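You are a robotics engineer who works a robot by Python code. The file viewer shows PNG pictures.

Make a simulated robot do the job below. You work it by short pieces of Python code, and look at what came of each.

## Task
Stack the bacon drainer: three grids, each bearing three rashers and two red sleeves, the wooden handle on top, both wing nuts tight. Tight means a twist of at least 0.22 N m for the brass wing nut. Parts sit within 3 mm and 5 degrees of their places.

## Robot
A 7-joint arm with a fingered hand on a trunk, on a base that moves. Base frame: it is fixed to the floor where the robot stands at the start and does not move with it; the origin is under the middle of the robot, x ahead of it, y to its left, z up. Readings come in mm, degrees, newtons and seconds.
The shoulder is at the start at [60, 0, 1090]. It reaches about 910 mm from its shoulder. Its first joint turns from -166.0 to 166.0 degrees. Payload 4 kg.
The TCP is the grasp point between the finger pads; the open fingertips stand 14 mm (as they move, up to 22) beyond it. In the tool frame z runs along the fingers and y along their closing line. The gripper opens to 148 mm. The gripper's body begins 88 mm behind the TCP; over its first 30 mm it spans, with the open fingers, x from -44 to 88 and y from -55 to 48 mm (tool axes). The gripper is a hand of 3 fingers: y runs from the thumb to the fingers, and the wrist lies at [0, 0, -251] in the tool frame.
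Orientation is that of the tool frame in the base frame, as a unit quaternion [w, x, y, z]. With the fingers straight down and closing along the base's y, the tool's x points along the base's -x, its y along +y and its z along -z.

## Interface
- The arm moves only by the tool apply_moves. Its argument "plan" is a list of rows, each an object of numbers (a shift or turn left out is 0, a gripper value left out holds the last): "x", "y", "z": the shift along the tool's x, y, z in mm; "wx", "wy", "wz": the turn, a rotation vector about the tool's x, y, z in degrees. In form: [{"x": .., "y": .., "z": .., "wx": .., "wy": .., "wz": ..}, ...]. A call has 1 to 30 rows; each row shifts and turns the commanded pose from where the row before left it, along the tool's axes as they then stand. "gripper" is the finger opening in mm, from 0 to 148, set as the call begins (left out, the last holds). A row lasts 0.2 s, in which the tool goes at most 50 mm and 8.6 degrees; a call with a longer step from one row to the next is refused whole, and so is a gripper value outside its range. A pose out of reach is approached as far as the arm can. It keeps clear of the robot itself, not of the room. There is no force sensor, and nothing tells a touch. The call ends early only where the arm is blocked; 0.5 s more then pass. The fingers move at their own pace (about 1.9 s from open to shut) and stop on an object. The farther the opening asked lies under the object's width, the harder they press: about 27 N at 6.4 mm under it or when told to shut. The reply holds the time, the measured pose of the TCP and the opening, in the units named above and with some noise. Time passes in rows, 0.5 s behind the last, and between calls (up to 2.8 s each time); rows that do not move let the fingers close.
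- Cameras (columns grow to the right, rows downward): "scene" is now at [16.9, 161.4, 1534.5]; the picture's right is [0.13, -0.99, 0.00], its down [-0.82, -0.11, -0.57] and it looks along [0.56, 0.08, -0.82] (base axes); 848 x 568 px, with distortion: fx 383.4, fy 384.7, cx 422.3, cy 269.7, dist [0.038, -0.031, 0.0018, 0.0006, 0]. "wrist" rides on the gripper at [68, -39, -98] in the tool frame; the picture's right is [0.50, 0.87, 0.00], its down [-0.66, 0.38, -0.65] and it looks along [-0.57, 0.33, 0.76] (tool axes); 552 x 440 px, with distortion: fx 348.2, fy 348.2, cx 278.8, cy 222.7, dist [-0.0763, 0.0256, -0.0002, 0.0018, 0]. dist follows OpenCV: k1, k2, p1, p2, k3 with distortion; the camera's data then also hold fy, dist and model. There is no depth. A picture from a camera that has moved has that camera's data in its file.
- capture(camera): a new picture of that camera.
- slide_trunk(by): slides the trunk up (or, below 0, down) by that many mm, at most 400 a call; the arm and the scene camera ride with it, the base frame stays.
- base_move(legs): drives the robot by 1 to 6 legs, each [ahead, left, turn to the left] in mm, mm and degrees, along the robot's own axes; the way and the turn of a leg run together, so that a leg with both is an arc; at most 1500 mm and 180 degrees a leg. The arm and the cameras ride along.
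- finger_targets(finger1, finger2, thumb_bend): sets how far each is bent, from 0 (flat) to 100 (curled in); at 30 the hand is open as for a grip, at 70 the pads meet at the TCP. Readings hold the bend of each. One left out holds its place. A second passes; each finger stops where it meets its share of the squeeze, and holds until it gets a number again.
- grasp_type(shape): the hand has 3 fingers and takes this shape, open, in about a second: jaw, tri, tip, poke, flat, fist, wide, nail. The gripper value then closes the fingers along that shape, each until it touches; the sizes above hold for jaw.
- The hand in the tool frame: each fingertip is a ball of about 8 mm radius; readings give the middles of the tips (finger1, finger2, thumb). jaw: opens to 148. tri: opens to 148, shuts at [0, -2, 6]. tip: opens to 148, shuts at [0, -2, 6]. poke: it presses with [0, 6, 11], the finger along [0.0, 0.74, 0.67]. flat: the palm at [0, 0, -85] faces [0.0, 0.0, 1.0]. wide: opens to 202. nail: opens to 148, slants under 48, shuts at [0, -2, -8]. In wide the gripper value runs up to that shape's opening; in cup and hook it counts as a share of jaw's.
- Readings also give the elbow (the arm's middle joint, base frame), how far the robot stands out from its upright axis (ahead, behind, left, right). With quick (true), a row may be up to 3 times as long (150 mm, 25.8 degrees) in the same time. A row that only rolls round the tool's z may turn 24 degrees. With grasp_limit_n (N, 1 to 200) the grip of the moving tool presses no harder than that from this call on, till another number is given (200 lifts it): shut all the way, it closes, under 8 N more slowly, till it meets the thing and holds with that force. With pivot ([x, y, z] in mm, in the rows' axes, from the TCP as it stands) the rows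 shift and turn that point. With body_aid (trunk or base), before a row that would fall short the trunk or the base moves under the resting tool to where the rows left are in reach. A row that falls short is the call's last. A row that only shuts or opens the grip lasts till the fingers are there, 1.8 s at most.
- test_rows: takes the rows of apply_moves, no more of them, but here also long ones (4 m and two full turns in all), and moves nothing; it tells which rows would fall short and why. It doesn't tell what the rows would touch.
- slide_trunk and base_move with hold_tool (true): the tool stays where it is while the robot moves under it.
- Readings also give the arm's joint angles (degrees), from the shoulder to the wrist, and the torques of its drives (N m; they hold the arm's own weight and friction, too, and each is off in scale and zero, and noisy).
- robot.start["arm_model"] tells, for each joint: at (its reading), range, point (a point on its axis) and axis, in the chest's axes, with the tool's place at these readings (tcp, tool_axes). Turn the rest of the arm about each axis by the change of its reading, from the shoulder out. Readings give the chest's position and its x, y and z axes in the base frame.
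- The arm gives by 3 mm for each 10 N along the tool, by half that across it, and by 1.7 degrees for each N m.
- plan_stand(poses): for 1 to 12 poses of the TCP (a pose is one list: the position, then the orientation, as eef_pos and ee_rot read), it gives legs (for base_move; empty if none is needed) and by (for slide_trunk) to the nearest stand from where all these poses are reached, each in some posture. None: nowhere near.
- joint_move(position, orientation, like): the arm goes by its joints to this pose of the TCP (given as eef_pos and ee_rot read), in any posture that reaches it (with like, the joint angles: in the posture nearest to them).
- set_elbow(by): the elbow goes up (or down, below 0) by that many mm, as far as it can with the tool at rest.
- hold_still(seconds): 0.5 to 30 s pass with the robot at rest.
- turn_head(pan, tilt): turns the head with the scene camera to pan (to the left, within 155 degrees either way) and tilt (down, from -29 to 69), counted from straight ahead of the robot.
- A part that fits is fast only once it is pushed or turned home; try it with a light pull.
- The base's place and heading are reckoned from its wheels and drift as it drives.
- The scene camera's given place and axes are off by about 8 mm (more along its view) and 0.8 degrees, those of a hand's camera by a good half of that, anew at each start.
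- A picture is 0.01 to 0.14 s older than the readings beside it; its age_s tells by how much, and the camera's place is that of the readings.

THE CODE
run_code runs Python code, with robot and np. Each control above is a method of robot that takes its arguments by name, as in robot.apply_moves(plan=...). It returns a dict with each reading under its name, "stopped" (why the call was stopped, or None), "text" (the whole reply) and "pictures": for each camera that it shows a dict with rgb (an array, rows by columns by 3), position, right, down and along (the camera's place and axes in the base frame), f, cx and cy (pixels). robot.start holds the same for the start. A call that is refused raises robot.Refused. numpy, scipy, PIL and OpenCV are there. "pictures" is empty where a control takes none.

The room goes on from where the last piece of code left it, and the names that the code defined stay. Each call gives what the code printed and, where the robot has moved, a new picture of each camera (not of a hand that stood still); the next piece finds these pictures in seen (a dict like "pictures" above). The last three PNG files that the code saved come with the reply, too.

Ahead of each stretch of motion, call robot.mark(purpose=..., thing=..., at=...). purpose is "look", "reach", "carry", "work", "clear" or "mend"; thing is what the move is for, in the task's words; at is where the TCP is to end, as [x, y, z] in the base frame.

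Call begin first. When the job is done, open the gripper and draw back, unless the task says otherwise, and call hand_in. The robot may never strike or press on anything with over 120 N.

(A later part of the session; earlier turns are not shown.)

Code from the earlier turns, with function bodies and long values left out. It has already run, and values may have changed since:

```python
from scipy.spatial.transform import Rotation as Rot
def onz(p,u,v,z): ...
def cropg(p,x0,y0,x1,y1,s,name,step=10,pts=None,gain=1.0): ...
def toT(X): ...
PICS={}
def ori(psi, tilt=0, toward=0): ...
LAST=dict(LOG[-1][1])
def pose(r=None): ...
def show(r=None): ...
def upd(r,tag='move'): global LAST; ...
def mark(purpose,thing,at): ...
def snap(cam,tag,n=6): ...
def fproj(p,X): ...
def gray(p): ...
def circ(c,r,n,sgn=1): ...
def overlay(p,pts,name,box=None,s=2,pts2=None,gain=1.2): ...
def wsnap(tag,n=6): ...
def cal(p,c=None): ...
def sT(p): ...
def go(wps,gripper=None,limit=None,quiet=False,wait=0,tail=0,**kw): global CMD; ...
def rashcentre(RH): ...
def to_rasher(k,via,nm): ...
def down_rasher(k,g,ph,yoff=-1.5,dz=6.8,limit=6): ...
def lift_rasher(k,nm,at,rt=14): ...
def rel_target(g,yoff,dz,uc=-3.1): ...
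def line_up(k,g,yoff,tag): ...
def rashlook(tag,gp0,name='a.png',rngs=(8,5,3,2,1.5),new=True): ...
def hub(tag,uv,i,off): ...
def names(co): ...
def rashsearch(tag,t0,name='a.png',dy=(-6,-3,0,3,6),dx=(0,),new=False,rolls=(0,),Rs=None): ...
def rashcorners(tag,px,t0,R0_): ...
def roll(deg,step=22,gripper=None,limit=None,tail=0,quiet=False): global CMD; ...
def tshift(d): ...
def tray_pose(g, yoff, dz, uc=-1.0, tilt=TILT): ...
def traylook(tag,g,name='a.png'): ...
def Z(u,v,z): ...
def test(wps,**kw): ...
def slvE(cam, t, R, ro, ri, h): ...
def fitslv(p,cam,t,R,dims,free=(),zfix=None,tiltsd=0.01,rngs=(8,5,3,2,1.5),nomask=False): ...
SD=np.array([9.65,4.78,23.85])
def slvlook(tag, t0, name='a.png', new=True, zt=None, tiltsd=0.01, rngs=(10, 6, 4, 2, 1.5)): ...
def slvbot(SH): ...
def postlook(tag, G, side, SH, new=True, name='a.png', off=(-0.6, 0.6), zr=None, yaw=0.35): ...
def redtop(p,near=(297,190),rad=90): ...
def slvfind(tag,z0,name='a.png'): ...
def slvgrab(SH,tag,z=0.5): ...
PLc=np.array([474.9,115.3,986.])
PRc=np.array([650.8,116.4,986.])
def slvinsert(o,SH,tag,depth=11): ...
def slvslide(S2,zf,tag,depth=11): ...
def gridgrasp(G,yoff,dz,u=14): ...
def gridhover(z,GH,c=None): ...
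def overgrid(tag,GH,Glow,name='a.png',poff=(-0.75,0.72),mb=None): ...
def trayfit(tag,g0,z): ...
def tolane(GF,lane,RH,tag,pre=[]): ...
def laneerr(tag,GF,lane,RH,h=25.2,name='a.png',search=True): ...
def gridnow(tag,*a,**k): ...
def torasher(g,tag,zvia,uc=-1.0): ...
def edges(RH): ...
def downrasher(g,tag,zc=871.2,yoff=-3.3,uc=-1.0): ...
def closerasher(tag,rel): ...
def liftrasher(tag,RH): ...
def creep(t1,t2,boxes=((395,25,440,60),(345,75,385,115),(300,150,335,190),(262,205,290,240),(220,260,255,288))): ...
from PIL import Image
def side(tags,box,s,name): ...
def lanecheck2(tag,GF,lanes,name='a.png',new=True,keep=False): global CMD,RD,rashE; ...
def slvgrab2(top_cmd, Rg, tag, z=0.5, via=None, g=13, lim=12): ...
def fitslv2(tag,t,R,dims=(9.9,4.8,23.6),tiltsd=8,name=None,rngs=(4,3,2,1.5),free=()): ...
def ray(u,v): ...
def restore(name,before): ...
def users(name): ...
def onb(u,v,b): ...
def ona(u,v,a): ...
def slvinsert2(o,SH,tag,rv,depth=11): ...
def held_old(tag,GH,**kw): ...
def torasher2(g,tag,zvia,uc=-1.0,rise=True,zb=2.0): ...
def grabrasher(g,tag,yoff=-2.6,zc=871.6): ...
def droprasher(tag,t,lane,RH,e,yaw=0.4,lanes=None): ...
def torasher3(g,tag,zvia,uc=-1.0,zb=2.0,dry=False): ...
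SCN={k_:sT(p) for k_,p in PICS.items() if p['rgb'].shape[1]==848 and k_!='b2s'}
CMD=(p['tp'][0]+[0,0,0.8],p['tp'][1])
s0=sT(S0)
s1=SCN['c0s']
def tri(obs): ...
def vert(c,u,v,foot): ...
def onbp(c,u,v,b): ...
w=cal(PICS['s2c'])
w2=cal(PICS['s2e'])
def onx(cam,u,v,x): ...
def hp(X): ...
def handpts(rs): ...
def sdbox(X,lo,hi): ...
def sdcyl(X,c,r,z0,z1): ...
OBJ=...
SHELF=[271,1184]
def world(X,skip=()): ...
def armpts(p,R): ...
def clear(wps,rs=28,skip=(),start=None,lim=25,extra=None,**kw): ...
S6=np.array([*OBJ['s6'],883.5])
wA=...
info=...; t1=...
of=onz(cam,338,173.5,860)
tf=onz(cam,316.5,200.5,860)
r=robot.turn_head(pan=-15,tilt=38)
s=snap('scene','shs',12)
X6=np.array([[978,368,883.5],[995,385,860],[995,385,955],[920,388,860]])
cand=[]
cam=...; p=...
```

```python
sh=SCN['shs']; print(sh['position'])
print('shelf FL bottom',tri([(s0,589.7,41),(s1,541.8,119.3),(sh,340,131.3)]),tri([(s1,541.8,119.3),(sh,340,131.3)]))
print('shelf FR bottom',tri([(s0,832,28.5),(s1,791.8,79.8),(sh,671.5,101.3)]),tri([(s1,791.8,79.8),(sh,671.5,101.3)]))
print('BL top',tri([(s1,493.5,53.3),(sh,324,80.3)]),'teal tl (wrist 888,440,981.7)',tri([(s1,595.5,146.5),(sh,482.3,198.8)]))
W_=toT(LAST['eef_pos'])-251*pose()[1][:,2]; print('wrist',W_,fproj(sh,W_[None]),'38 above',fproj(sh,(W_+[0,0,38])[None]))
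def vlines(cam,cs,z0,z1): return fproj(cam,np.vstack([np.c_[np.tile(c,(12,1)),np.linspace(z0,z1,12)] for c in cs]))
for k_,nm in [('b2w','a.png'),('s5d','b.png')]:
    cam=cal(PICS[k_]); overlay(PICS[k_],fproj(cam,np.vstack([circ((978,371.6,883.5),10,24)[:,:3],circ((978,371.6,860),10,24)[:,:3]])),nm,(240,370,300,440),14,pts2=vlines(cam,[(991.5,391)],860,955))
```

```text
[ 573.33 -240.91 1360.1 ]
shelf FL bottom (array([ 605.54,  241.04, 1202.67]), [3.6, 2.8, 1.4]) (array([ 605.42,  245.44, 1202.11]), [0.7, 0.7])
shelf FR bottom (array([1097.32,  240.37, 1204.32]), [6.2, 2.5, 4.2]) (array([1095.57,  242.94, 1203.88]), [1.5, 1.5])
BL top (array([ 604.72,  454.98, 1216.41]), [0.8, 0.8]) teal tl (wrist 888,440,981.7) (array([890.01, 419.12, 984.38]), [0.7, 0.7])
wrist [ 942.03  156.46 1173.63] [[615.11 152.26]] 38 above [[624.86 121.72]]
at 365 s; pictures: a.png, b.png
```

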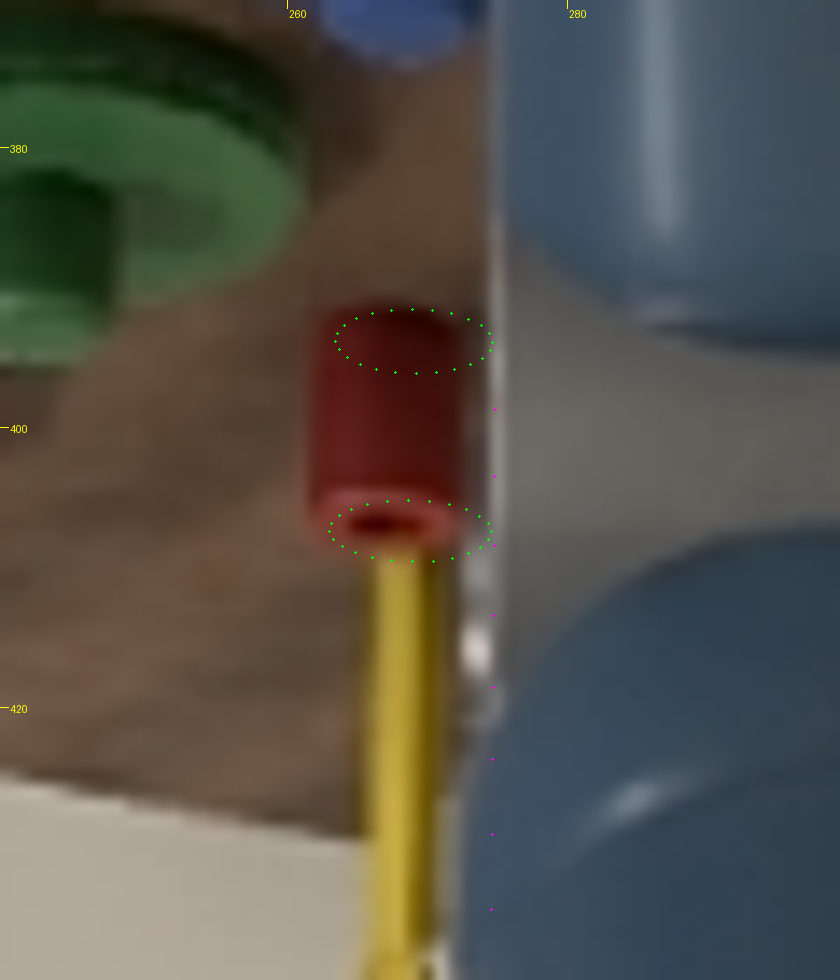

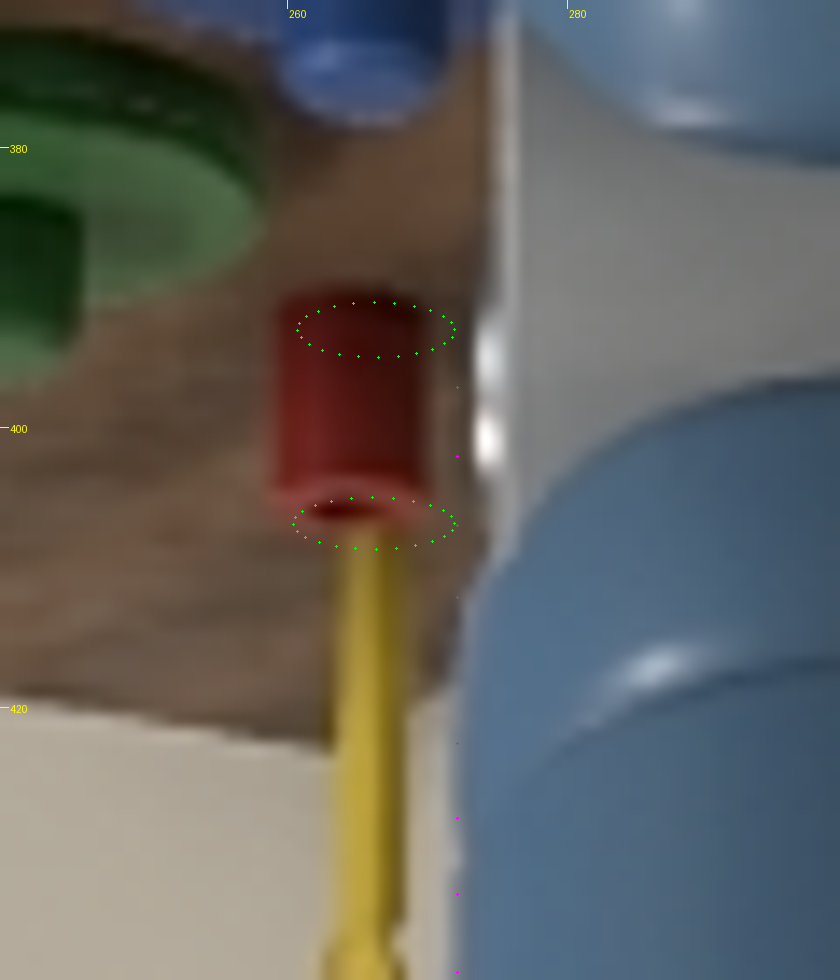

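```python
c6=cal(PICS['s6a']); print(c6['position'])
print('orange foot',tri([(c6,337.8,173.3),(w,350.3,347.3),(w2,356.3,402.3)]),tri([(c6,337.8,173.3),(w,350.3,347.3),(s1,601.2,196.3)]))
print('teal foot',tri([(c6,316.5,200.5),(w,377.5,355.5),(w2,387.7,407.5)]))
print('orange top',tri([(c6,321,302.7),(w,359,419)]),tri([(c6,321,302.7),(w,359,419),(s1,615.5,166)]))
print('teal lower left',tri([(c6,334.5,309),(w,407.5,411.3)]),'lower right',tri([(c6,262.3,291.7),(w,375,425.5)]),'white lower left',tri([(c6,245.5,286.8),(w,369.3,429)]))
print('nut hub top',tri([(c6,360.5,207.7),(w,381,346.5),(w2,390.8,402.2)]))
print('wing R top',tri([(c6,348.5,210),(w,371.5,355.5),(w2,381.3,412.3)]),'wing L top',tri([(c6,368,224.5),(w,393,351),(w2,404,407)]))
cb=cal(PICS['b2w']); print('s6 top',tri([(c6,258.3,165.8),(cb,266.8,406.7)]),tri([(c6,258.3,165.8),(cb,266.8,406.7),(s1,624.8,188.7)]))
o_,d_=ray(cb,268.3,425); o2,d2=ray(c6,220.5,224); M=np.c_[d_[:2],-d2[:2]]; k_=np.linalg.solve(M,o2[:2]-o_[:2]); print('yellow stem',o_+k_[0]*d_,o2+k_[1]*d2)
print('yellow top',tri([(c6,207,275),(s1,641.5,161)]))
```

```text
[983.77 172.73 999.6 ]
orange foot (array([921.47, 379.  , 863.65]), [2.1, 2.3, 0.4]) (array([922.32, 373.24, 864.86]), [4.2, 4.7, 6.1])
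teal foot (array([920.97, 429.44, 863.3 ]), [2.0, 2.8, 0.9])
orange top (array([920.71, 373.36, 958.38]), [1.3, 1.3]) (array([921.69, 370.03, 958.87]), [1.5, 3.3, 3.1])
teal lower left (array([892.28, 427.81, 949.6 ]), [1.5, 1.5]) lower right (array([949.52, 425.94, 949.86]), [2.1, 2.1]) white lower left (array([962.44, 427.16, 949.71]), [1.5, 1.5])
nut hub top (array([890.63, 405.57, 870.55]), [2.3, 2.5, 0.6])
wing R top (array([902.97, 397.91, 879.46]), [2.3, 2.3, 0.1]) wing L top (array([879.57, 413.57, 879.37]), [1.9, 1.6, 0.9])
s6 top (array([978.08, 368.14, 883.91]), [1.1, 1.1]) (array([978.41, 364.32, 884.08]), [2.9, 3.2, 4.8])
yellow stem [991.19 378.27 907.39] [991.19 378.27 926.59]
yellow top (array([990.1 , 363.83, 962.38]), [0.2, 0.2])
at 365 s; pictures: none, as the robot has not moved
```

```python
OBJ.update(s6=(978,371),yspoon=(991.3,381.2),ospoon=(920.5,381.5),teal=(921,430.5),white=(992,430.5),glid=(942,301),plid=(1032,303),nut1=(890.6,407),yjar=(938,208))
SHELF[:]=[240,1197]
def world(X,skip=()):
    D={}
    for k in('ospoon','yspoon'):
        a,b=OBJ[k]; D[k]=np.minimum(sdbox(X,(a-5,b-3,860),(a+5,b+3,924)),sdbox(X,(a-12,b-6,922),(a+12,b+5,959)))
    for k in('teal','white'):
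        a,b=OBJ[k]; D[k]=np.minimum(sdbox(X,(a-6,b-3.5,860),(a+6,b+3.5,950)),sdbox(X,(a-30,b-3.5,948),(a+30,b+3.5,983)))
    for k in('glid','plid','blid'): D[k]=np.minimum(sdcyl(X,OBJ[k],29,860,873),sdcyl(X,OBJ[k],8,860,890))
    for k in('yjar','ojar','bjar'): D[k]=sdcyl(X,OBJ[k],27,860,915)
    D['s6']=sdcyl(X,OBJ['s6'],10,860,884); D['nut1']=sdcyl(X,OBJ['nut1'],18,860,882)
    D['shelf']=sdbox(X,(600,SHELF[0],SHELF[1]),(1105,490,1500)); D['wall']=455-X[:,1]; D['table']=X[:,2]-860
    D['marble']=sdbox(X,(697,58,860),(1125,168,903)); D['posts']=np.minimum(sdcyl(X,PLc,4,860,986),sdcyl(X,PRc,4,860,986))
    D['bracket']=np.minimum(sdbox(X,(640,380,1120),(665,490,1200)),sdbox(X,(1035,380,1120),(1065,490,1200)))
    return {k:v for k,v in D.items() if k not in skip}
print('bracket tips',tri([(s1,507.3,94.8),(sh,356.5,131.8)]),onbp(sh,559,113.3,455))
S6=np.array([*OBJ['s6'],883.5]); U6=np.array([np.sin(np.radians(52)),np.cos(np.radians(52)),0])
F6=S6-5*U6+[0,0,1.5]; R6=ori(20,11,45)
wB=[(S6+[-9,-55,42],ori(18,25,20),14),(S6+[-7,-22,27],ori(20,20,28),10)]
wC=[(S6+[-5,-4,17],ori(20,15,38),7),(F6,R6,5)]
clear(wB,lim=20); clear(wC,start=wB[-1][:2],lim=20); test(wB+wC)
```

```text
bracket tips (array([ 647.72,  452.46, 1131.74]), [0.7, 0.7]) [1053.83  455.   1130.81]
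9 rows; reach 595 elbow [ 791.  -19. 1154.]
   yspoon    5.6 by f2d at row 7 [971. 346. 912.]
   glid      7.6 by f1d at row 5 [970. 328. 920.]
   shelf     7.6 by forearm at row 7 [970. 341. 914.]
   ospoon   10.1 by f2m at row 8 [971. 349. 910.]
   s6       17.7 by f2n at row 8 [971. 349. 910.]
8 rows; reach 643 elbow [ 811.   40. 1087.]
   white     3.9 by f2m at row 5 [974. 367. 893.]
   teal      4.2 by f2m at row 5 [973. 367. 894.]
   table     4.3 by f1n at row 7 [974. 368. 885.]
   yspoon    5.5 by f2d at row 1 [971. 352. 909.]
   s6        7.2 by thd at row 6 [974. 368. 889.]
   ospoon    8.0 by body at row 7 [974. 368. 885.]
   shelf     9.5 by forearm at row 1 [971. 353. 908.]
   glid     11.3 by f1d at row 7 [974. 368. 885.]
15 every row is in reach
at 365 s; pictures: scene, wrist
```

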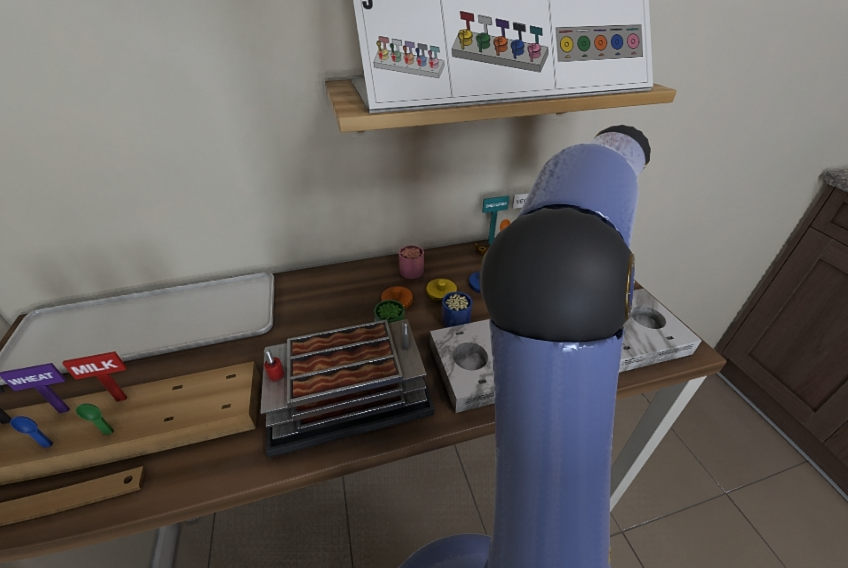

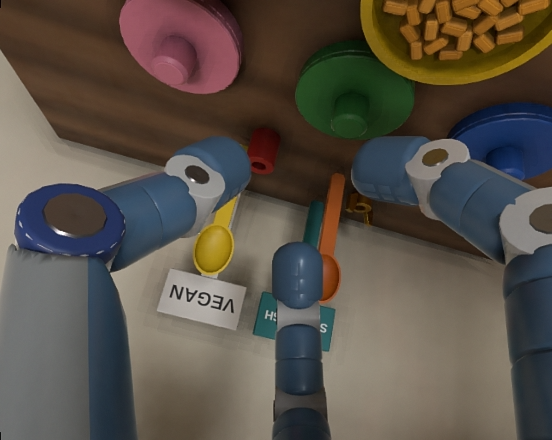

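```python
from scipy.optimize import minimize
def posevec(x): return np.array(x[:3]),Rot.from_rotvec(np.radians([x[4],-x[3],0])).as_matrix()@ori(x[5])   # x3,x4: lean of the fingers toward +a, +b
def vecpose(p,psi,tilt,tw): return np.array([*p,tilt*np.sin(np.radians(tw)),tilt*np.cos(np.radians(tw)),psi])
print(np.abs(posevec(vecpose(F6,20,11,45))[1]-R6).max())
WT=dict(shelf=0.6,glid=1.3,plid=1.3,s6=1.6,table=3,bracket=0.6,wall=0.6,nut1=1.5)
def costs(xs,H,skip=(),n=3,WT=WT):
    out=[]
    for x0,x1 in zip(xs[:-1],xs[1:]):
        for s in np.arange(1,n+1)/n:
            p,R=posevec(x0+(x1-x0)*s); A,E,d=armpts(p,R); X=np.vstack([H[:,:3]@R.T+p,A[:,:3]]); rr=np.r_[H[:,3],A[:,3]]
            out+= [(v-rr).min()*WT.get(k,1) for k,v in world(X,skip).items()]+[(650-d)*2+8]
    return np.array(out)
SK=('marble','posts','bjar','ojar','blid','bracket','wall','nut1')
H6,_=handpts([26,23,26]); xs0=vecpose(CMD[0],15,29,10)
def unpack(z):
    W_=z[:18].reshape(3,6); f=z[18:]; az=np.radians(f[0]); pf=S6-6*np.array([np.sin(az),np.cos(az),0])+[0,0,2.0]
    return [xs0,*W_,np.array([*pf,f[1],f[2],f[0]-30])]
z0=np.r_[vecpose(S6+[-9,-58,42],18,27,20),vecpose(S6+[-8,-25,26],18,22,25),vecpose(S6+[-6,-7,15],18,17,30),48,7,10]
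def J(z):
    xs=unpack(z); c=costs(xs,H6,SK); f=z[18:]
    return 2.0*np.log(np.exp(-c/2.0).sum())+0.0004*((z-z0)**2).sum()+0.03*max(0,np.hypot(f[1],f[2])-15)**2+0.01*max(0,46-f[0])**2+0.004*(f[1]*np.cos(np.radians(f[0]))-f[2]*np.sin(np.radians(f[0])))**2
so=minimize(J,z0,method='L-BFGS-B',options=dict(maxiter=40,eps=0.05)); xs=unpack(so.x)
for x in xs: print((x-np.r_[S6,0,0,0]).round(1))
W6=[(*posevec(x),v) for x,v in zip(xs[1:],(14,10,7,5))]
clear(W6,rs=[26,23,26],lim=22,blend=8)
```

```text
0.0
[-12.5 -93.   70.    5.   28.6  15. ]
[ -7.4 -56.3  46.9   8.5  29.3  19.1]
[-16.5 -26.7  27.7  -1.6  31.9  21.8]
[-8.8 -8.2 22.1  4.7 21.1 15.8]
[-4.4 -4.1  2.   7.6 12.  17. ]
15 rows; reach 627 elbow [ 806.   21. 1113.]
   s6        2.4 by f2d at row 14 [973. 367. 886.]
   table     4.3 by f1n at row 14 [974. 367. 886.]
   yspoon    8.0 by f2m at row 12 [971. 365. 896.]
   ospoon    9.5 by f2m at row 10 [969. 361. 905.]
   glid     10.4 by f1d at row 14 [974. 367. 886.]
   teal     11.2 by f2m at row 14 [973. 367. 886.]
   white    11.7 by f2m at row 14 [973. 367. 886.]
   shelf    17.1 by forearm at row 10 [970. 363. 903.]
at 365 s; pictures: none, as the robot has not moved
```

```python
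mark('reach','red sleeve',xs[-1][:3])
go([(*posevec(xs[1]),12)],gripper=35,limit=4,tail=1,blend=15)
def look6(tag,name='a.png',box=(150,100,420,400)):
    p=wsnap(tag); cam=cal(p); tp,Rt=p['tp']
    t1,R1,dm,info=fitslv(p,cam,S6,np.eye(3),SD,zfix=lambda t,R,d:(t[2]-883.5)/0.5,rngs=(10,6,3,2,1.5),nomask=True); print('s6',t1,info['n'],info['med'],'in tool',Rt.T@(t1-tp),'cmd-meas',CMD[0]-tp)
    P_=[]; th=np.linspace(0,2*np.pi,30)
    for k in('yspoon','ospoon'):
        a,b=OBJ[k]; P_.append(np.c_[a+12*np.cos(th),np.full(30,b-5.),940.5+18*np.sin(th)]); P_+=[np.c_[np.full(8,a+s_),np.full(8,b-2.5),np.linspace(863.5,920,8)] for s_ in(-5,5)]
    for k in('teal','white'):
        a,b=OBJ[k]; P_.append(np.array([[a+s_,b-2.5,z] for s_ in(-29.5,29.5) for z in(949.5,981.5)]))
    overlay(p,fproj(cam,slvE(cam,t1,R1,*SD)[0]),name,box,5,pts2=fproj(cam,np.vstack(P_))); return t1
t6=look6('s6b')
```

```text
t 366.2 T [969.62 315.72 929.2 ] psi 19.18 zax [0.1385, 0.4903, -0.8605] gap 36.1 stop None
   q [-5.7, 26.2, -49.2, 85.4, 38.8, 52.1, -124.8] tq [0.0, -14.36, -3.38, -7.07, 0.23, -0.4, -0.07] elbow [ 714.    -44.56 1181.  ] tips [[22.1, 13.3, 5.0], [-23.0, 12.7, 5.0], [0.5, -26.1, 5.8]]
   rows 6 camTCP [970.44 315.34 928.13] err [-0.14  0.6  -2.32] rot err [0.23 0.29 0.07]
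s6 [978.04 372.67 882.6 ] 91 0.17 in tool [-25.51   9.7   68.36] cmd-meas [ 0.14 -0.6   2.32]
at 366 s; pictures: scene, wrist, a.png
```

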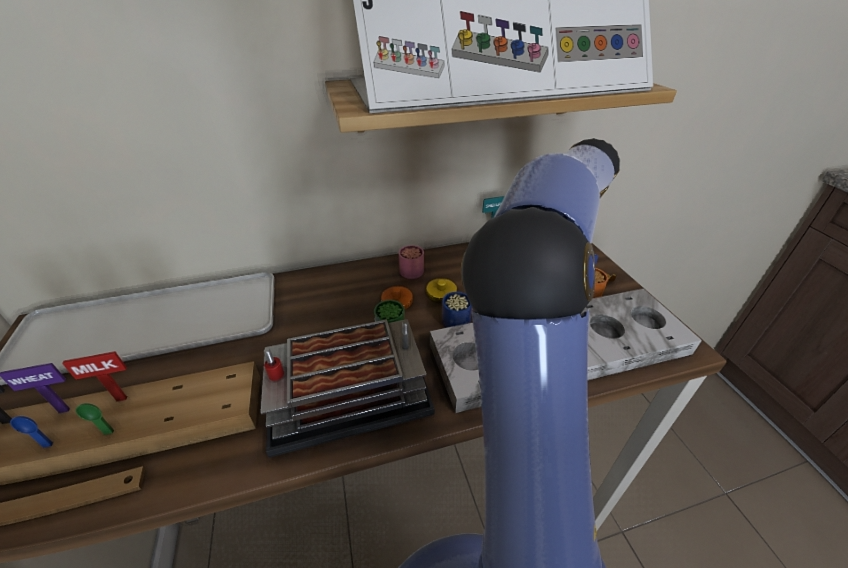

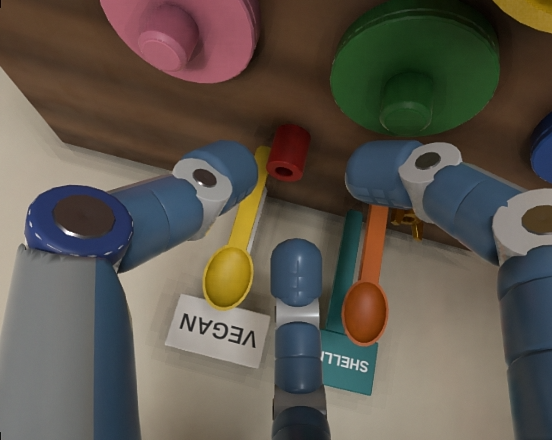

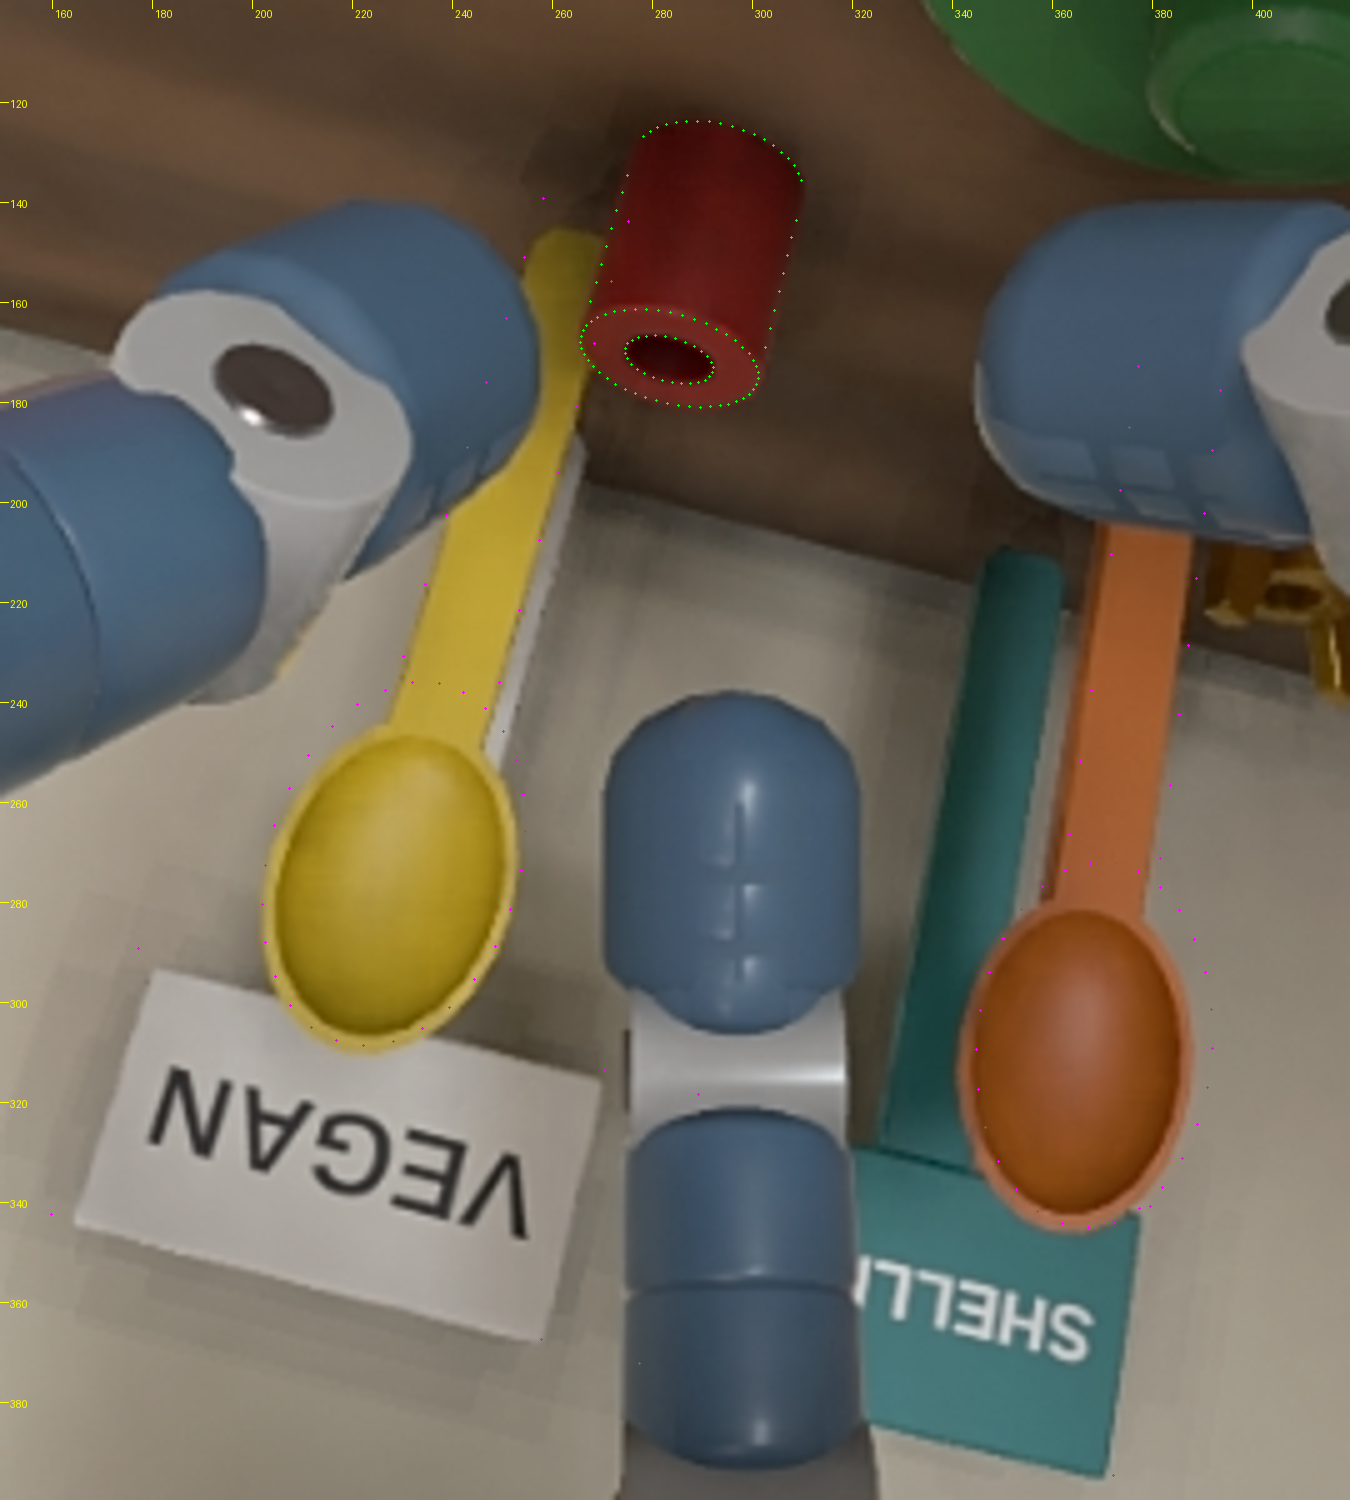

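```python
dz_=np.array([0,0.3,1.5,0,0,0])
go([(*posevec(xs[2]+dz_),9),(*posevec(xs[3]+dz_),6)],tail=1,blend=8,w=5)
t6=look6('s6c',box=(130,90,450,440))
```

```text
t 368.9 T [970.2  363.17 906.6 ] psi 15.85 zax [0.0815, 0.3589, -0.9298] gap 36.1 stop None
   q [2.2, 41.4, -47.1, 62.6, 40.8, 68.5, -120.3] tq [0.63, -18.19, -3.67, -6.93, 0.26, -0.25, -0.07] elbow [ 742.43   26.99 1128.4 ] tips [[22.1, 13.3, 5.0], [-23.0, 12.7, 5.0], [0.1, -25.5, 6.2]]
   rows 9 camTCP [970.5  362.35 905.6 ] err [ 1.27 -0.76 -1.53] rot err [-0.03  0.03 -0.05]
s6 [977.91 370.55 883.24] 97 0.24 in tool [-1.02 -5.41 24.33] cmd-meas [-1.27  0.76  1.53]
at 369 s; pictures: scene, wrist, a.png
```

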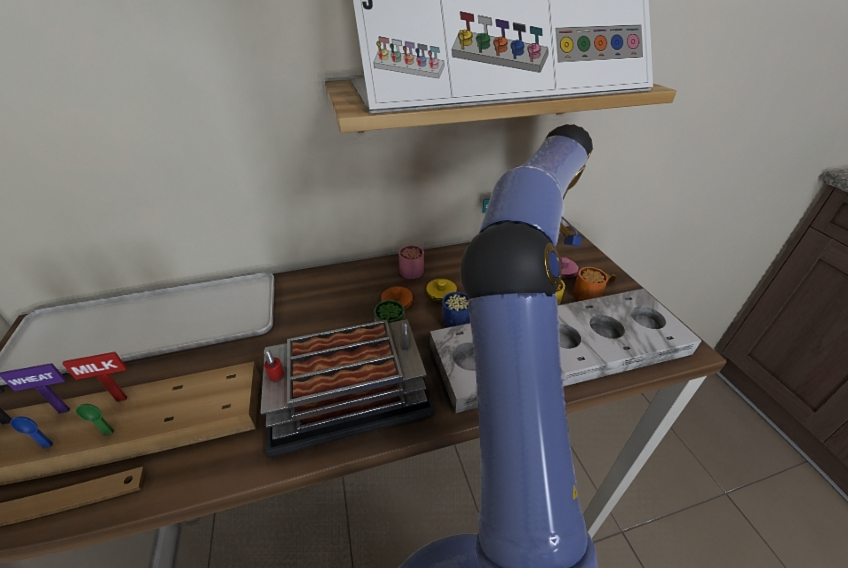

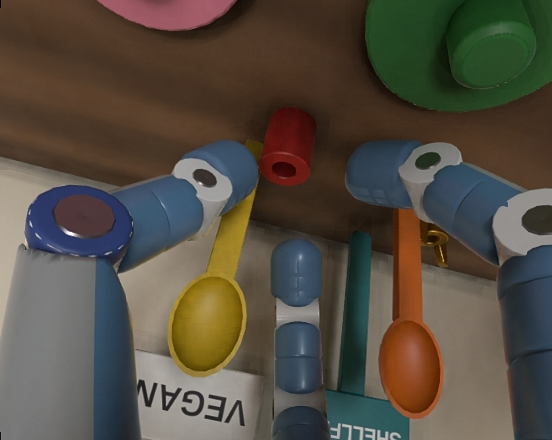

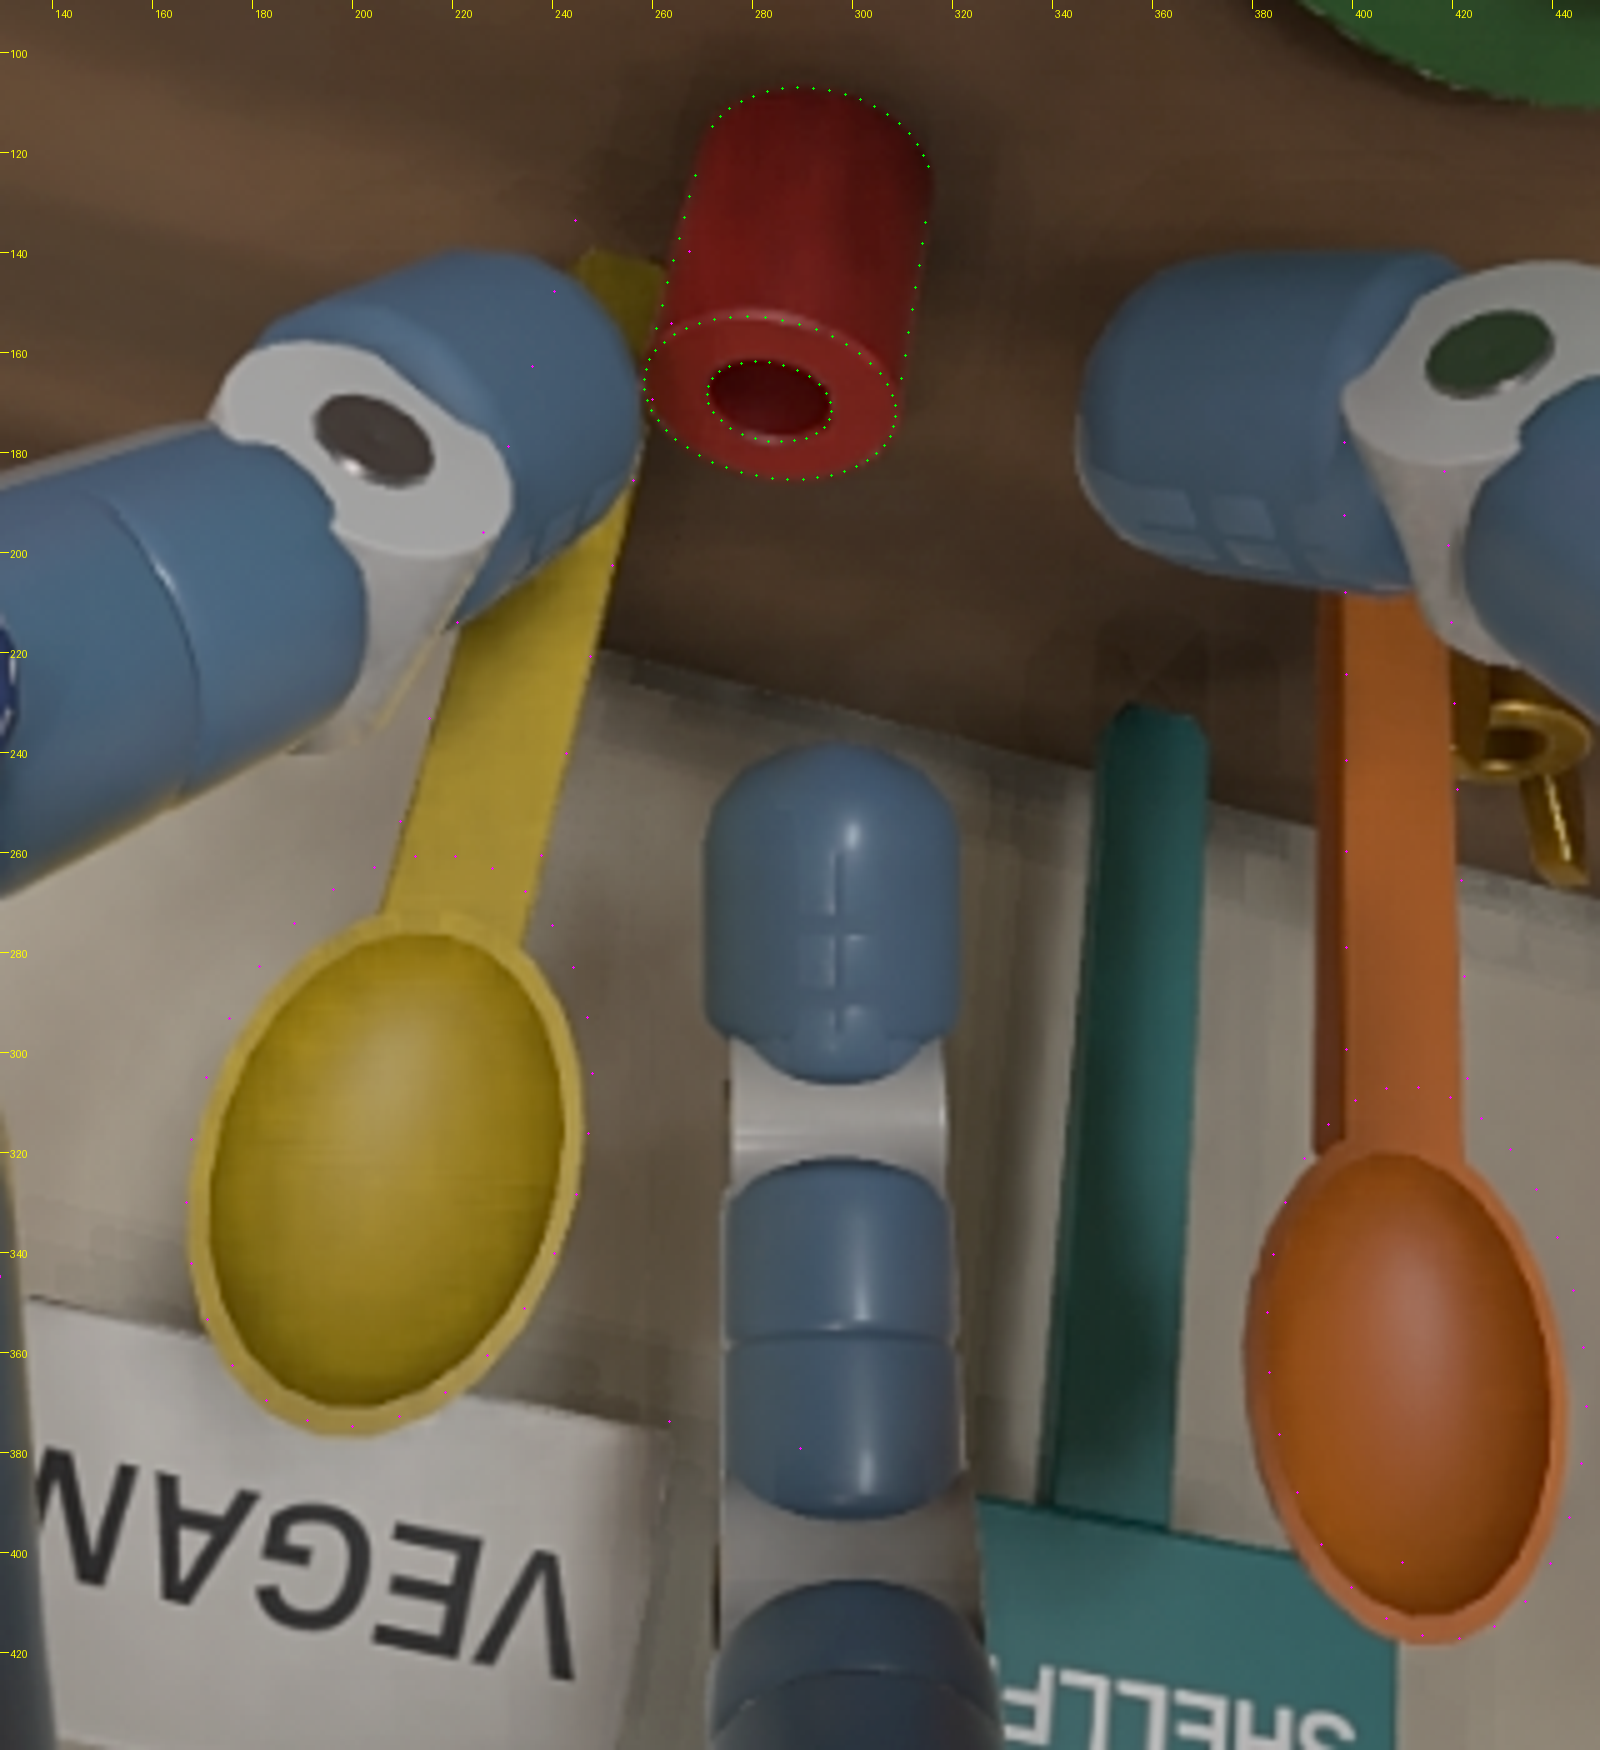

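```python
xf=xs[-1].copy(); xf[:3]=CMD[0]+[2.7,3.8,-19.8]
go([(*posevec(xf),4)],tail=1,blend=8,w=2)
t6=look6('s6d',box=(130,90,450,440))
tp,Rt=PICS['s6d']['tp']; print('tips - sleeve top',[(tp+Rt@np.array(q_)-t6).round(1).tolist() for q_ in LAST['fingertips']],'TCP-top',tp-t6)
```

```text
t 370.5 T [973.34 366.54 886.  ] psi 17.12 zax [0.1249, 0.2052, -0.9707] gap 36.1 stop None
   q [4.3, 49.6, -48.2, 49.8, 36.5, 77.9, -112.8] tq [0.64, -20.28, -3.74, -5.9, 0.09, -0.27, -0.08] elbow [ 752.89   53.96 1091.  ] tips [[22.1, 13.3, 5.0], [-23.0, 12.7, 5.0], [0.1, -25.5, 6.2]]
   rows 7 camTCP [973.84 367.66 885.33] err [ 1.9   0.75 -1.99] rot err [-0.02  0.29 -0.16]
s6 [978.3  371.75 882.86] 95 0.23 in tool [-4.48 -2.86  3.81] cmd-meas [-1.9  -0.75  1.99]
tips - sleeve top [[-22.7, -19.6, -8.4], [-9.5, 22.2, 2.2], [20.6, -10.6, -2.0]] TCP-top [-4.46 -4.09  2.47]
at 370 s; pictures: scene, wrist, a.png
```

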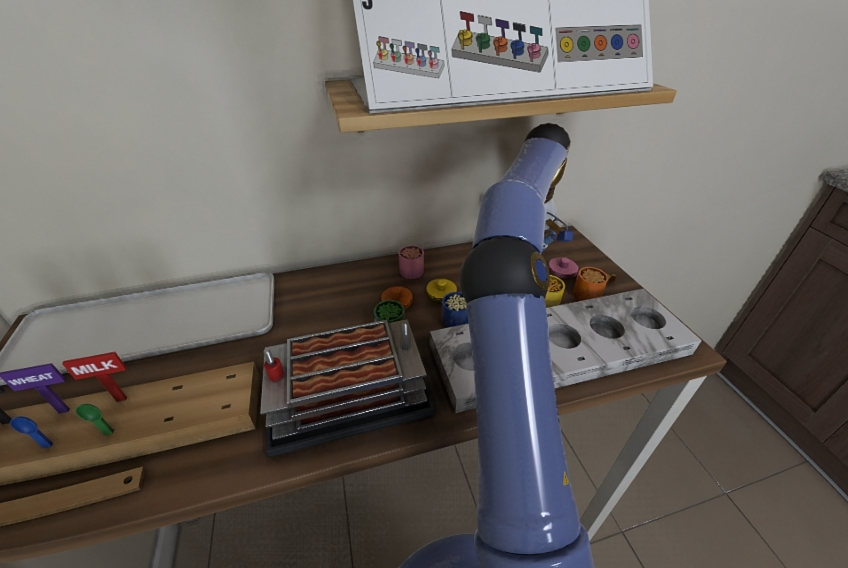

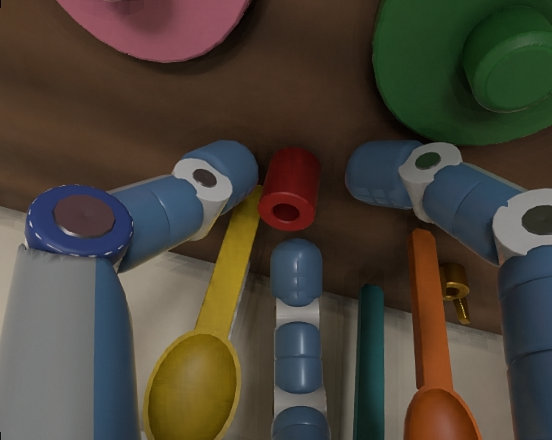

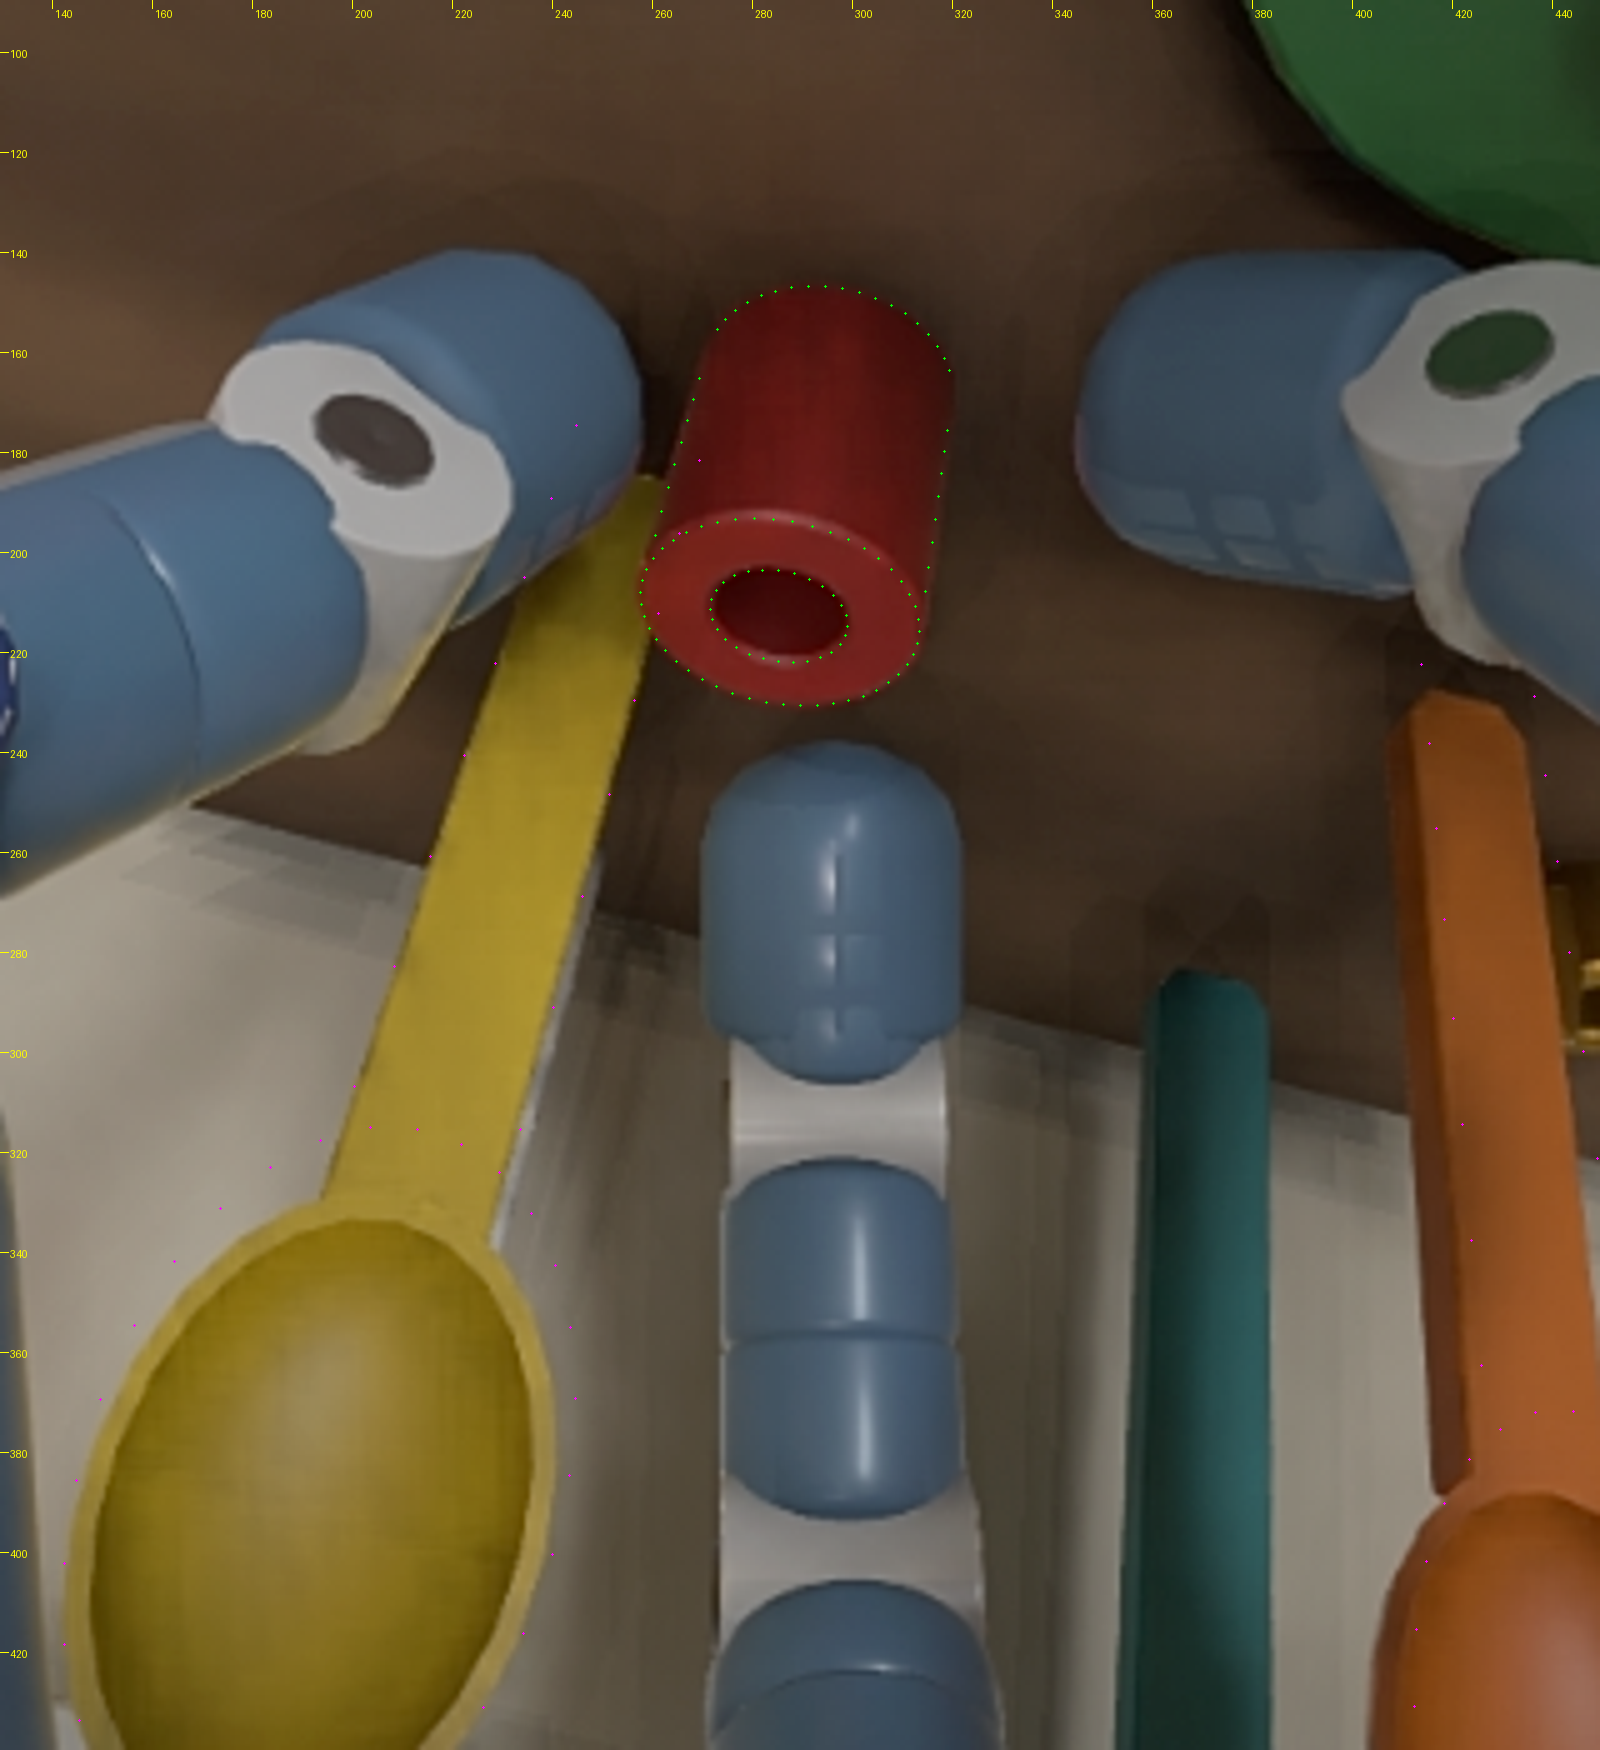

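```python
p=wsnap('s6pre'); 
from PIL import Image
Image.fromarray(p['rgb']).resize((1104,880),Image.LANCZOS).save('a.png')
show()
print(LAST.keys())
```

```text
t 370.5 T [973.34 366.54 886.  ] psi 17.12 zax [0.1249, 0.2052, -0.9707] gap 36.1 stop None
   q [4.3, 49.6, -48.2, 49.8, 36.5, 77.9, -112.8] tq [0.64, -20.28, -3.74, -5.9, 0.09, -0.27, -0.08] elbow [ 752.89   53.96 1091.  ] tips [[22.1, 13.3, 5.0], [-23.0, 12.7, 5.0], [0.1, -25.5, 6.2]]
dict_keys(['stopped', 't', 'eef_pos', 'ee_rot', 'finger_gap', 'shape', 'bend', 'fingertips', 'joint angles', 'joint torques', 'elbow', "joints allow a turn about the tool's z of", 'trunk travel left (down, up)', 'robot x, y, heading', 'stands out', 'chest position', 'chest axes', 'head pan, tilt'])
at 370 s; pictures: a.png
```

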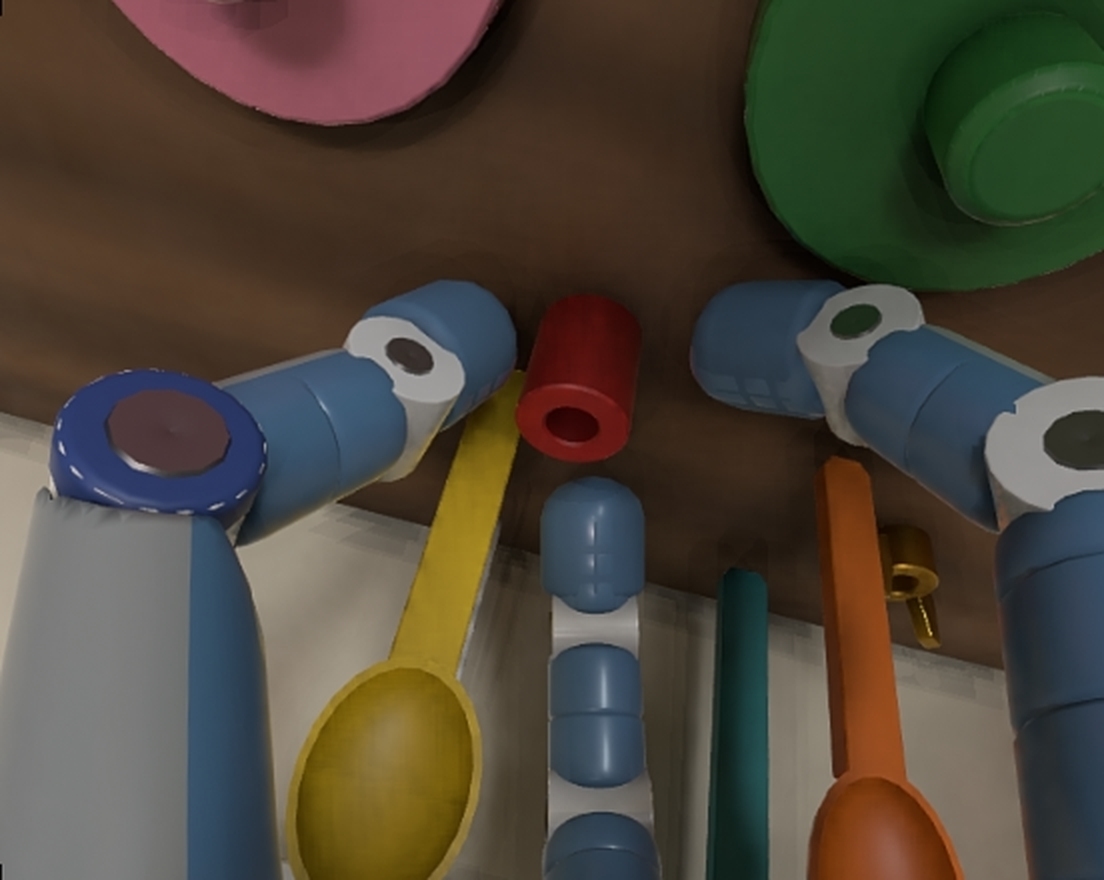

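```python
p1=CMD[0]+[0,0,-1.0]
p2=p1+[-7,-8.5,1.5]
clear([(p1,CMD[1],5),(p2,CMD[1],5)],rs=(25.5,19,19),skip=('s6',),lim=15)
clear([(p1,CMD[1],5),(p2,CMD[1],5)],rs=(20,19,19),skip=('s6',),lim=15)
```

```text
4 rows; reach 617 elbow [ 799.   11. 1126.]
   ospoon    2.3 by f2p at row 3 [965. 358. 888.]
   glid      4.0 by f1d at row 3 [965. 358. 888.]
   table     5.8 by f1n at row 0 [971. 366. 887.]
   yspoon    7.2 by thd at row 0 [972. 367. 887.]
   teal     12.5 by f2m at row 0 [972. 367. 887.]
   white    13.4 by f2m at row 0 [972. 367. 887.]
4 rows; reach 617 elbow [ 799.   11. 1126.]
   ospoon    2.3 by f2p at row 3 [965. 358. 888.]
   table     7.1 by f1n at row 0 [971. 366. 887.]
   yspoon    7.2 by thd at row 0 [972. 367. 887.]
   glid      8.0 by f1d at row 3 [965. 358. 888.]
   teal     12.5 by f2m at row 0 [972. 367. 887.]
   white    13.4 by f2m at row 0 [972. 367. 887.]
at 370 s; pictures: none, as the robot has not moved
```

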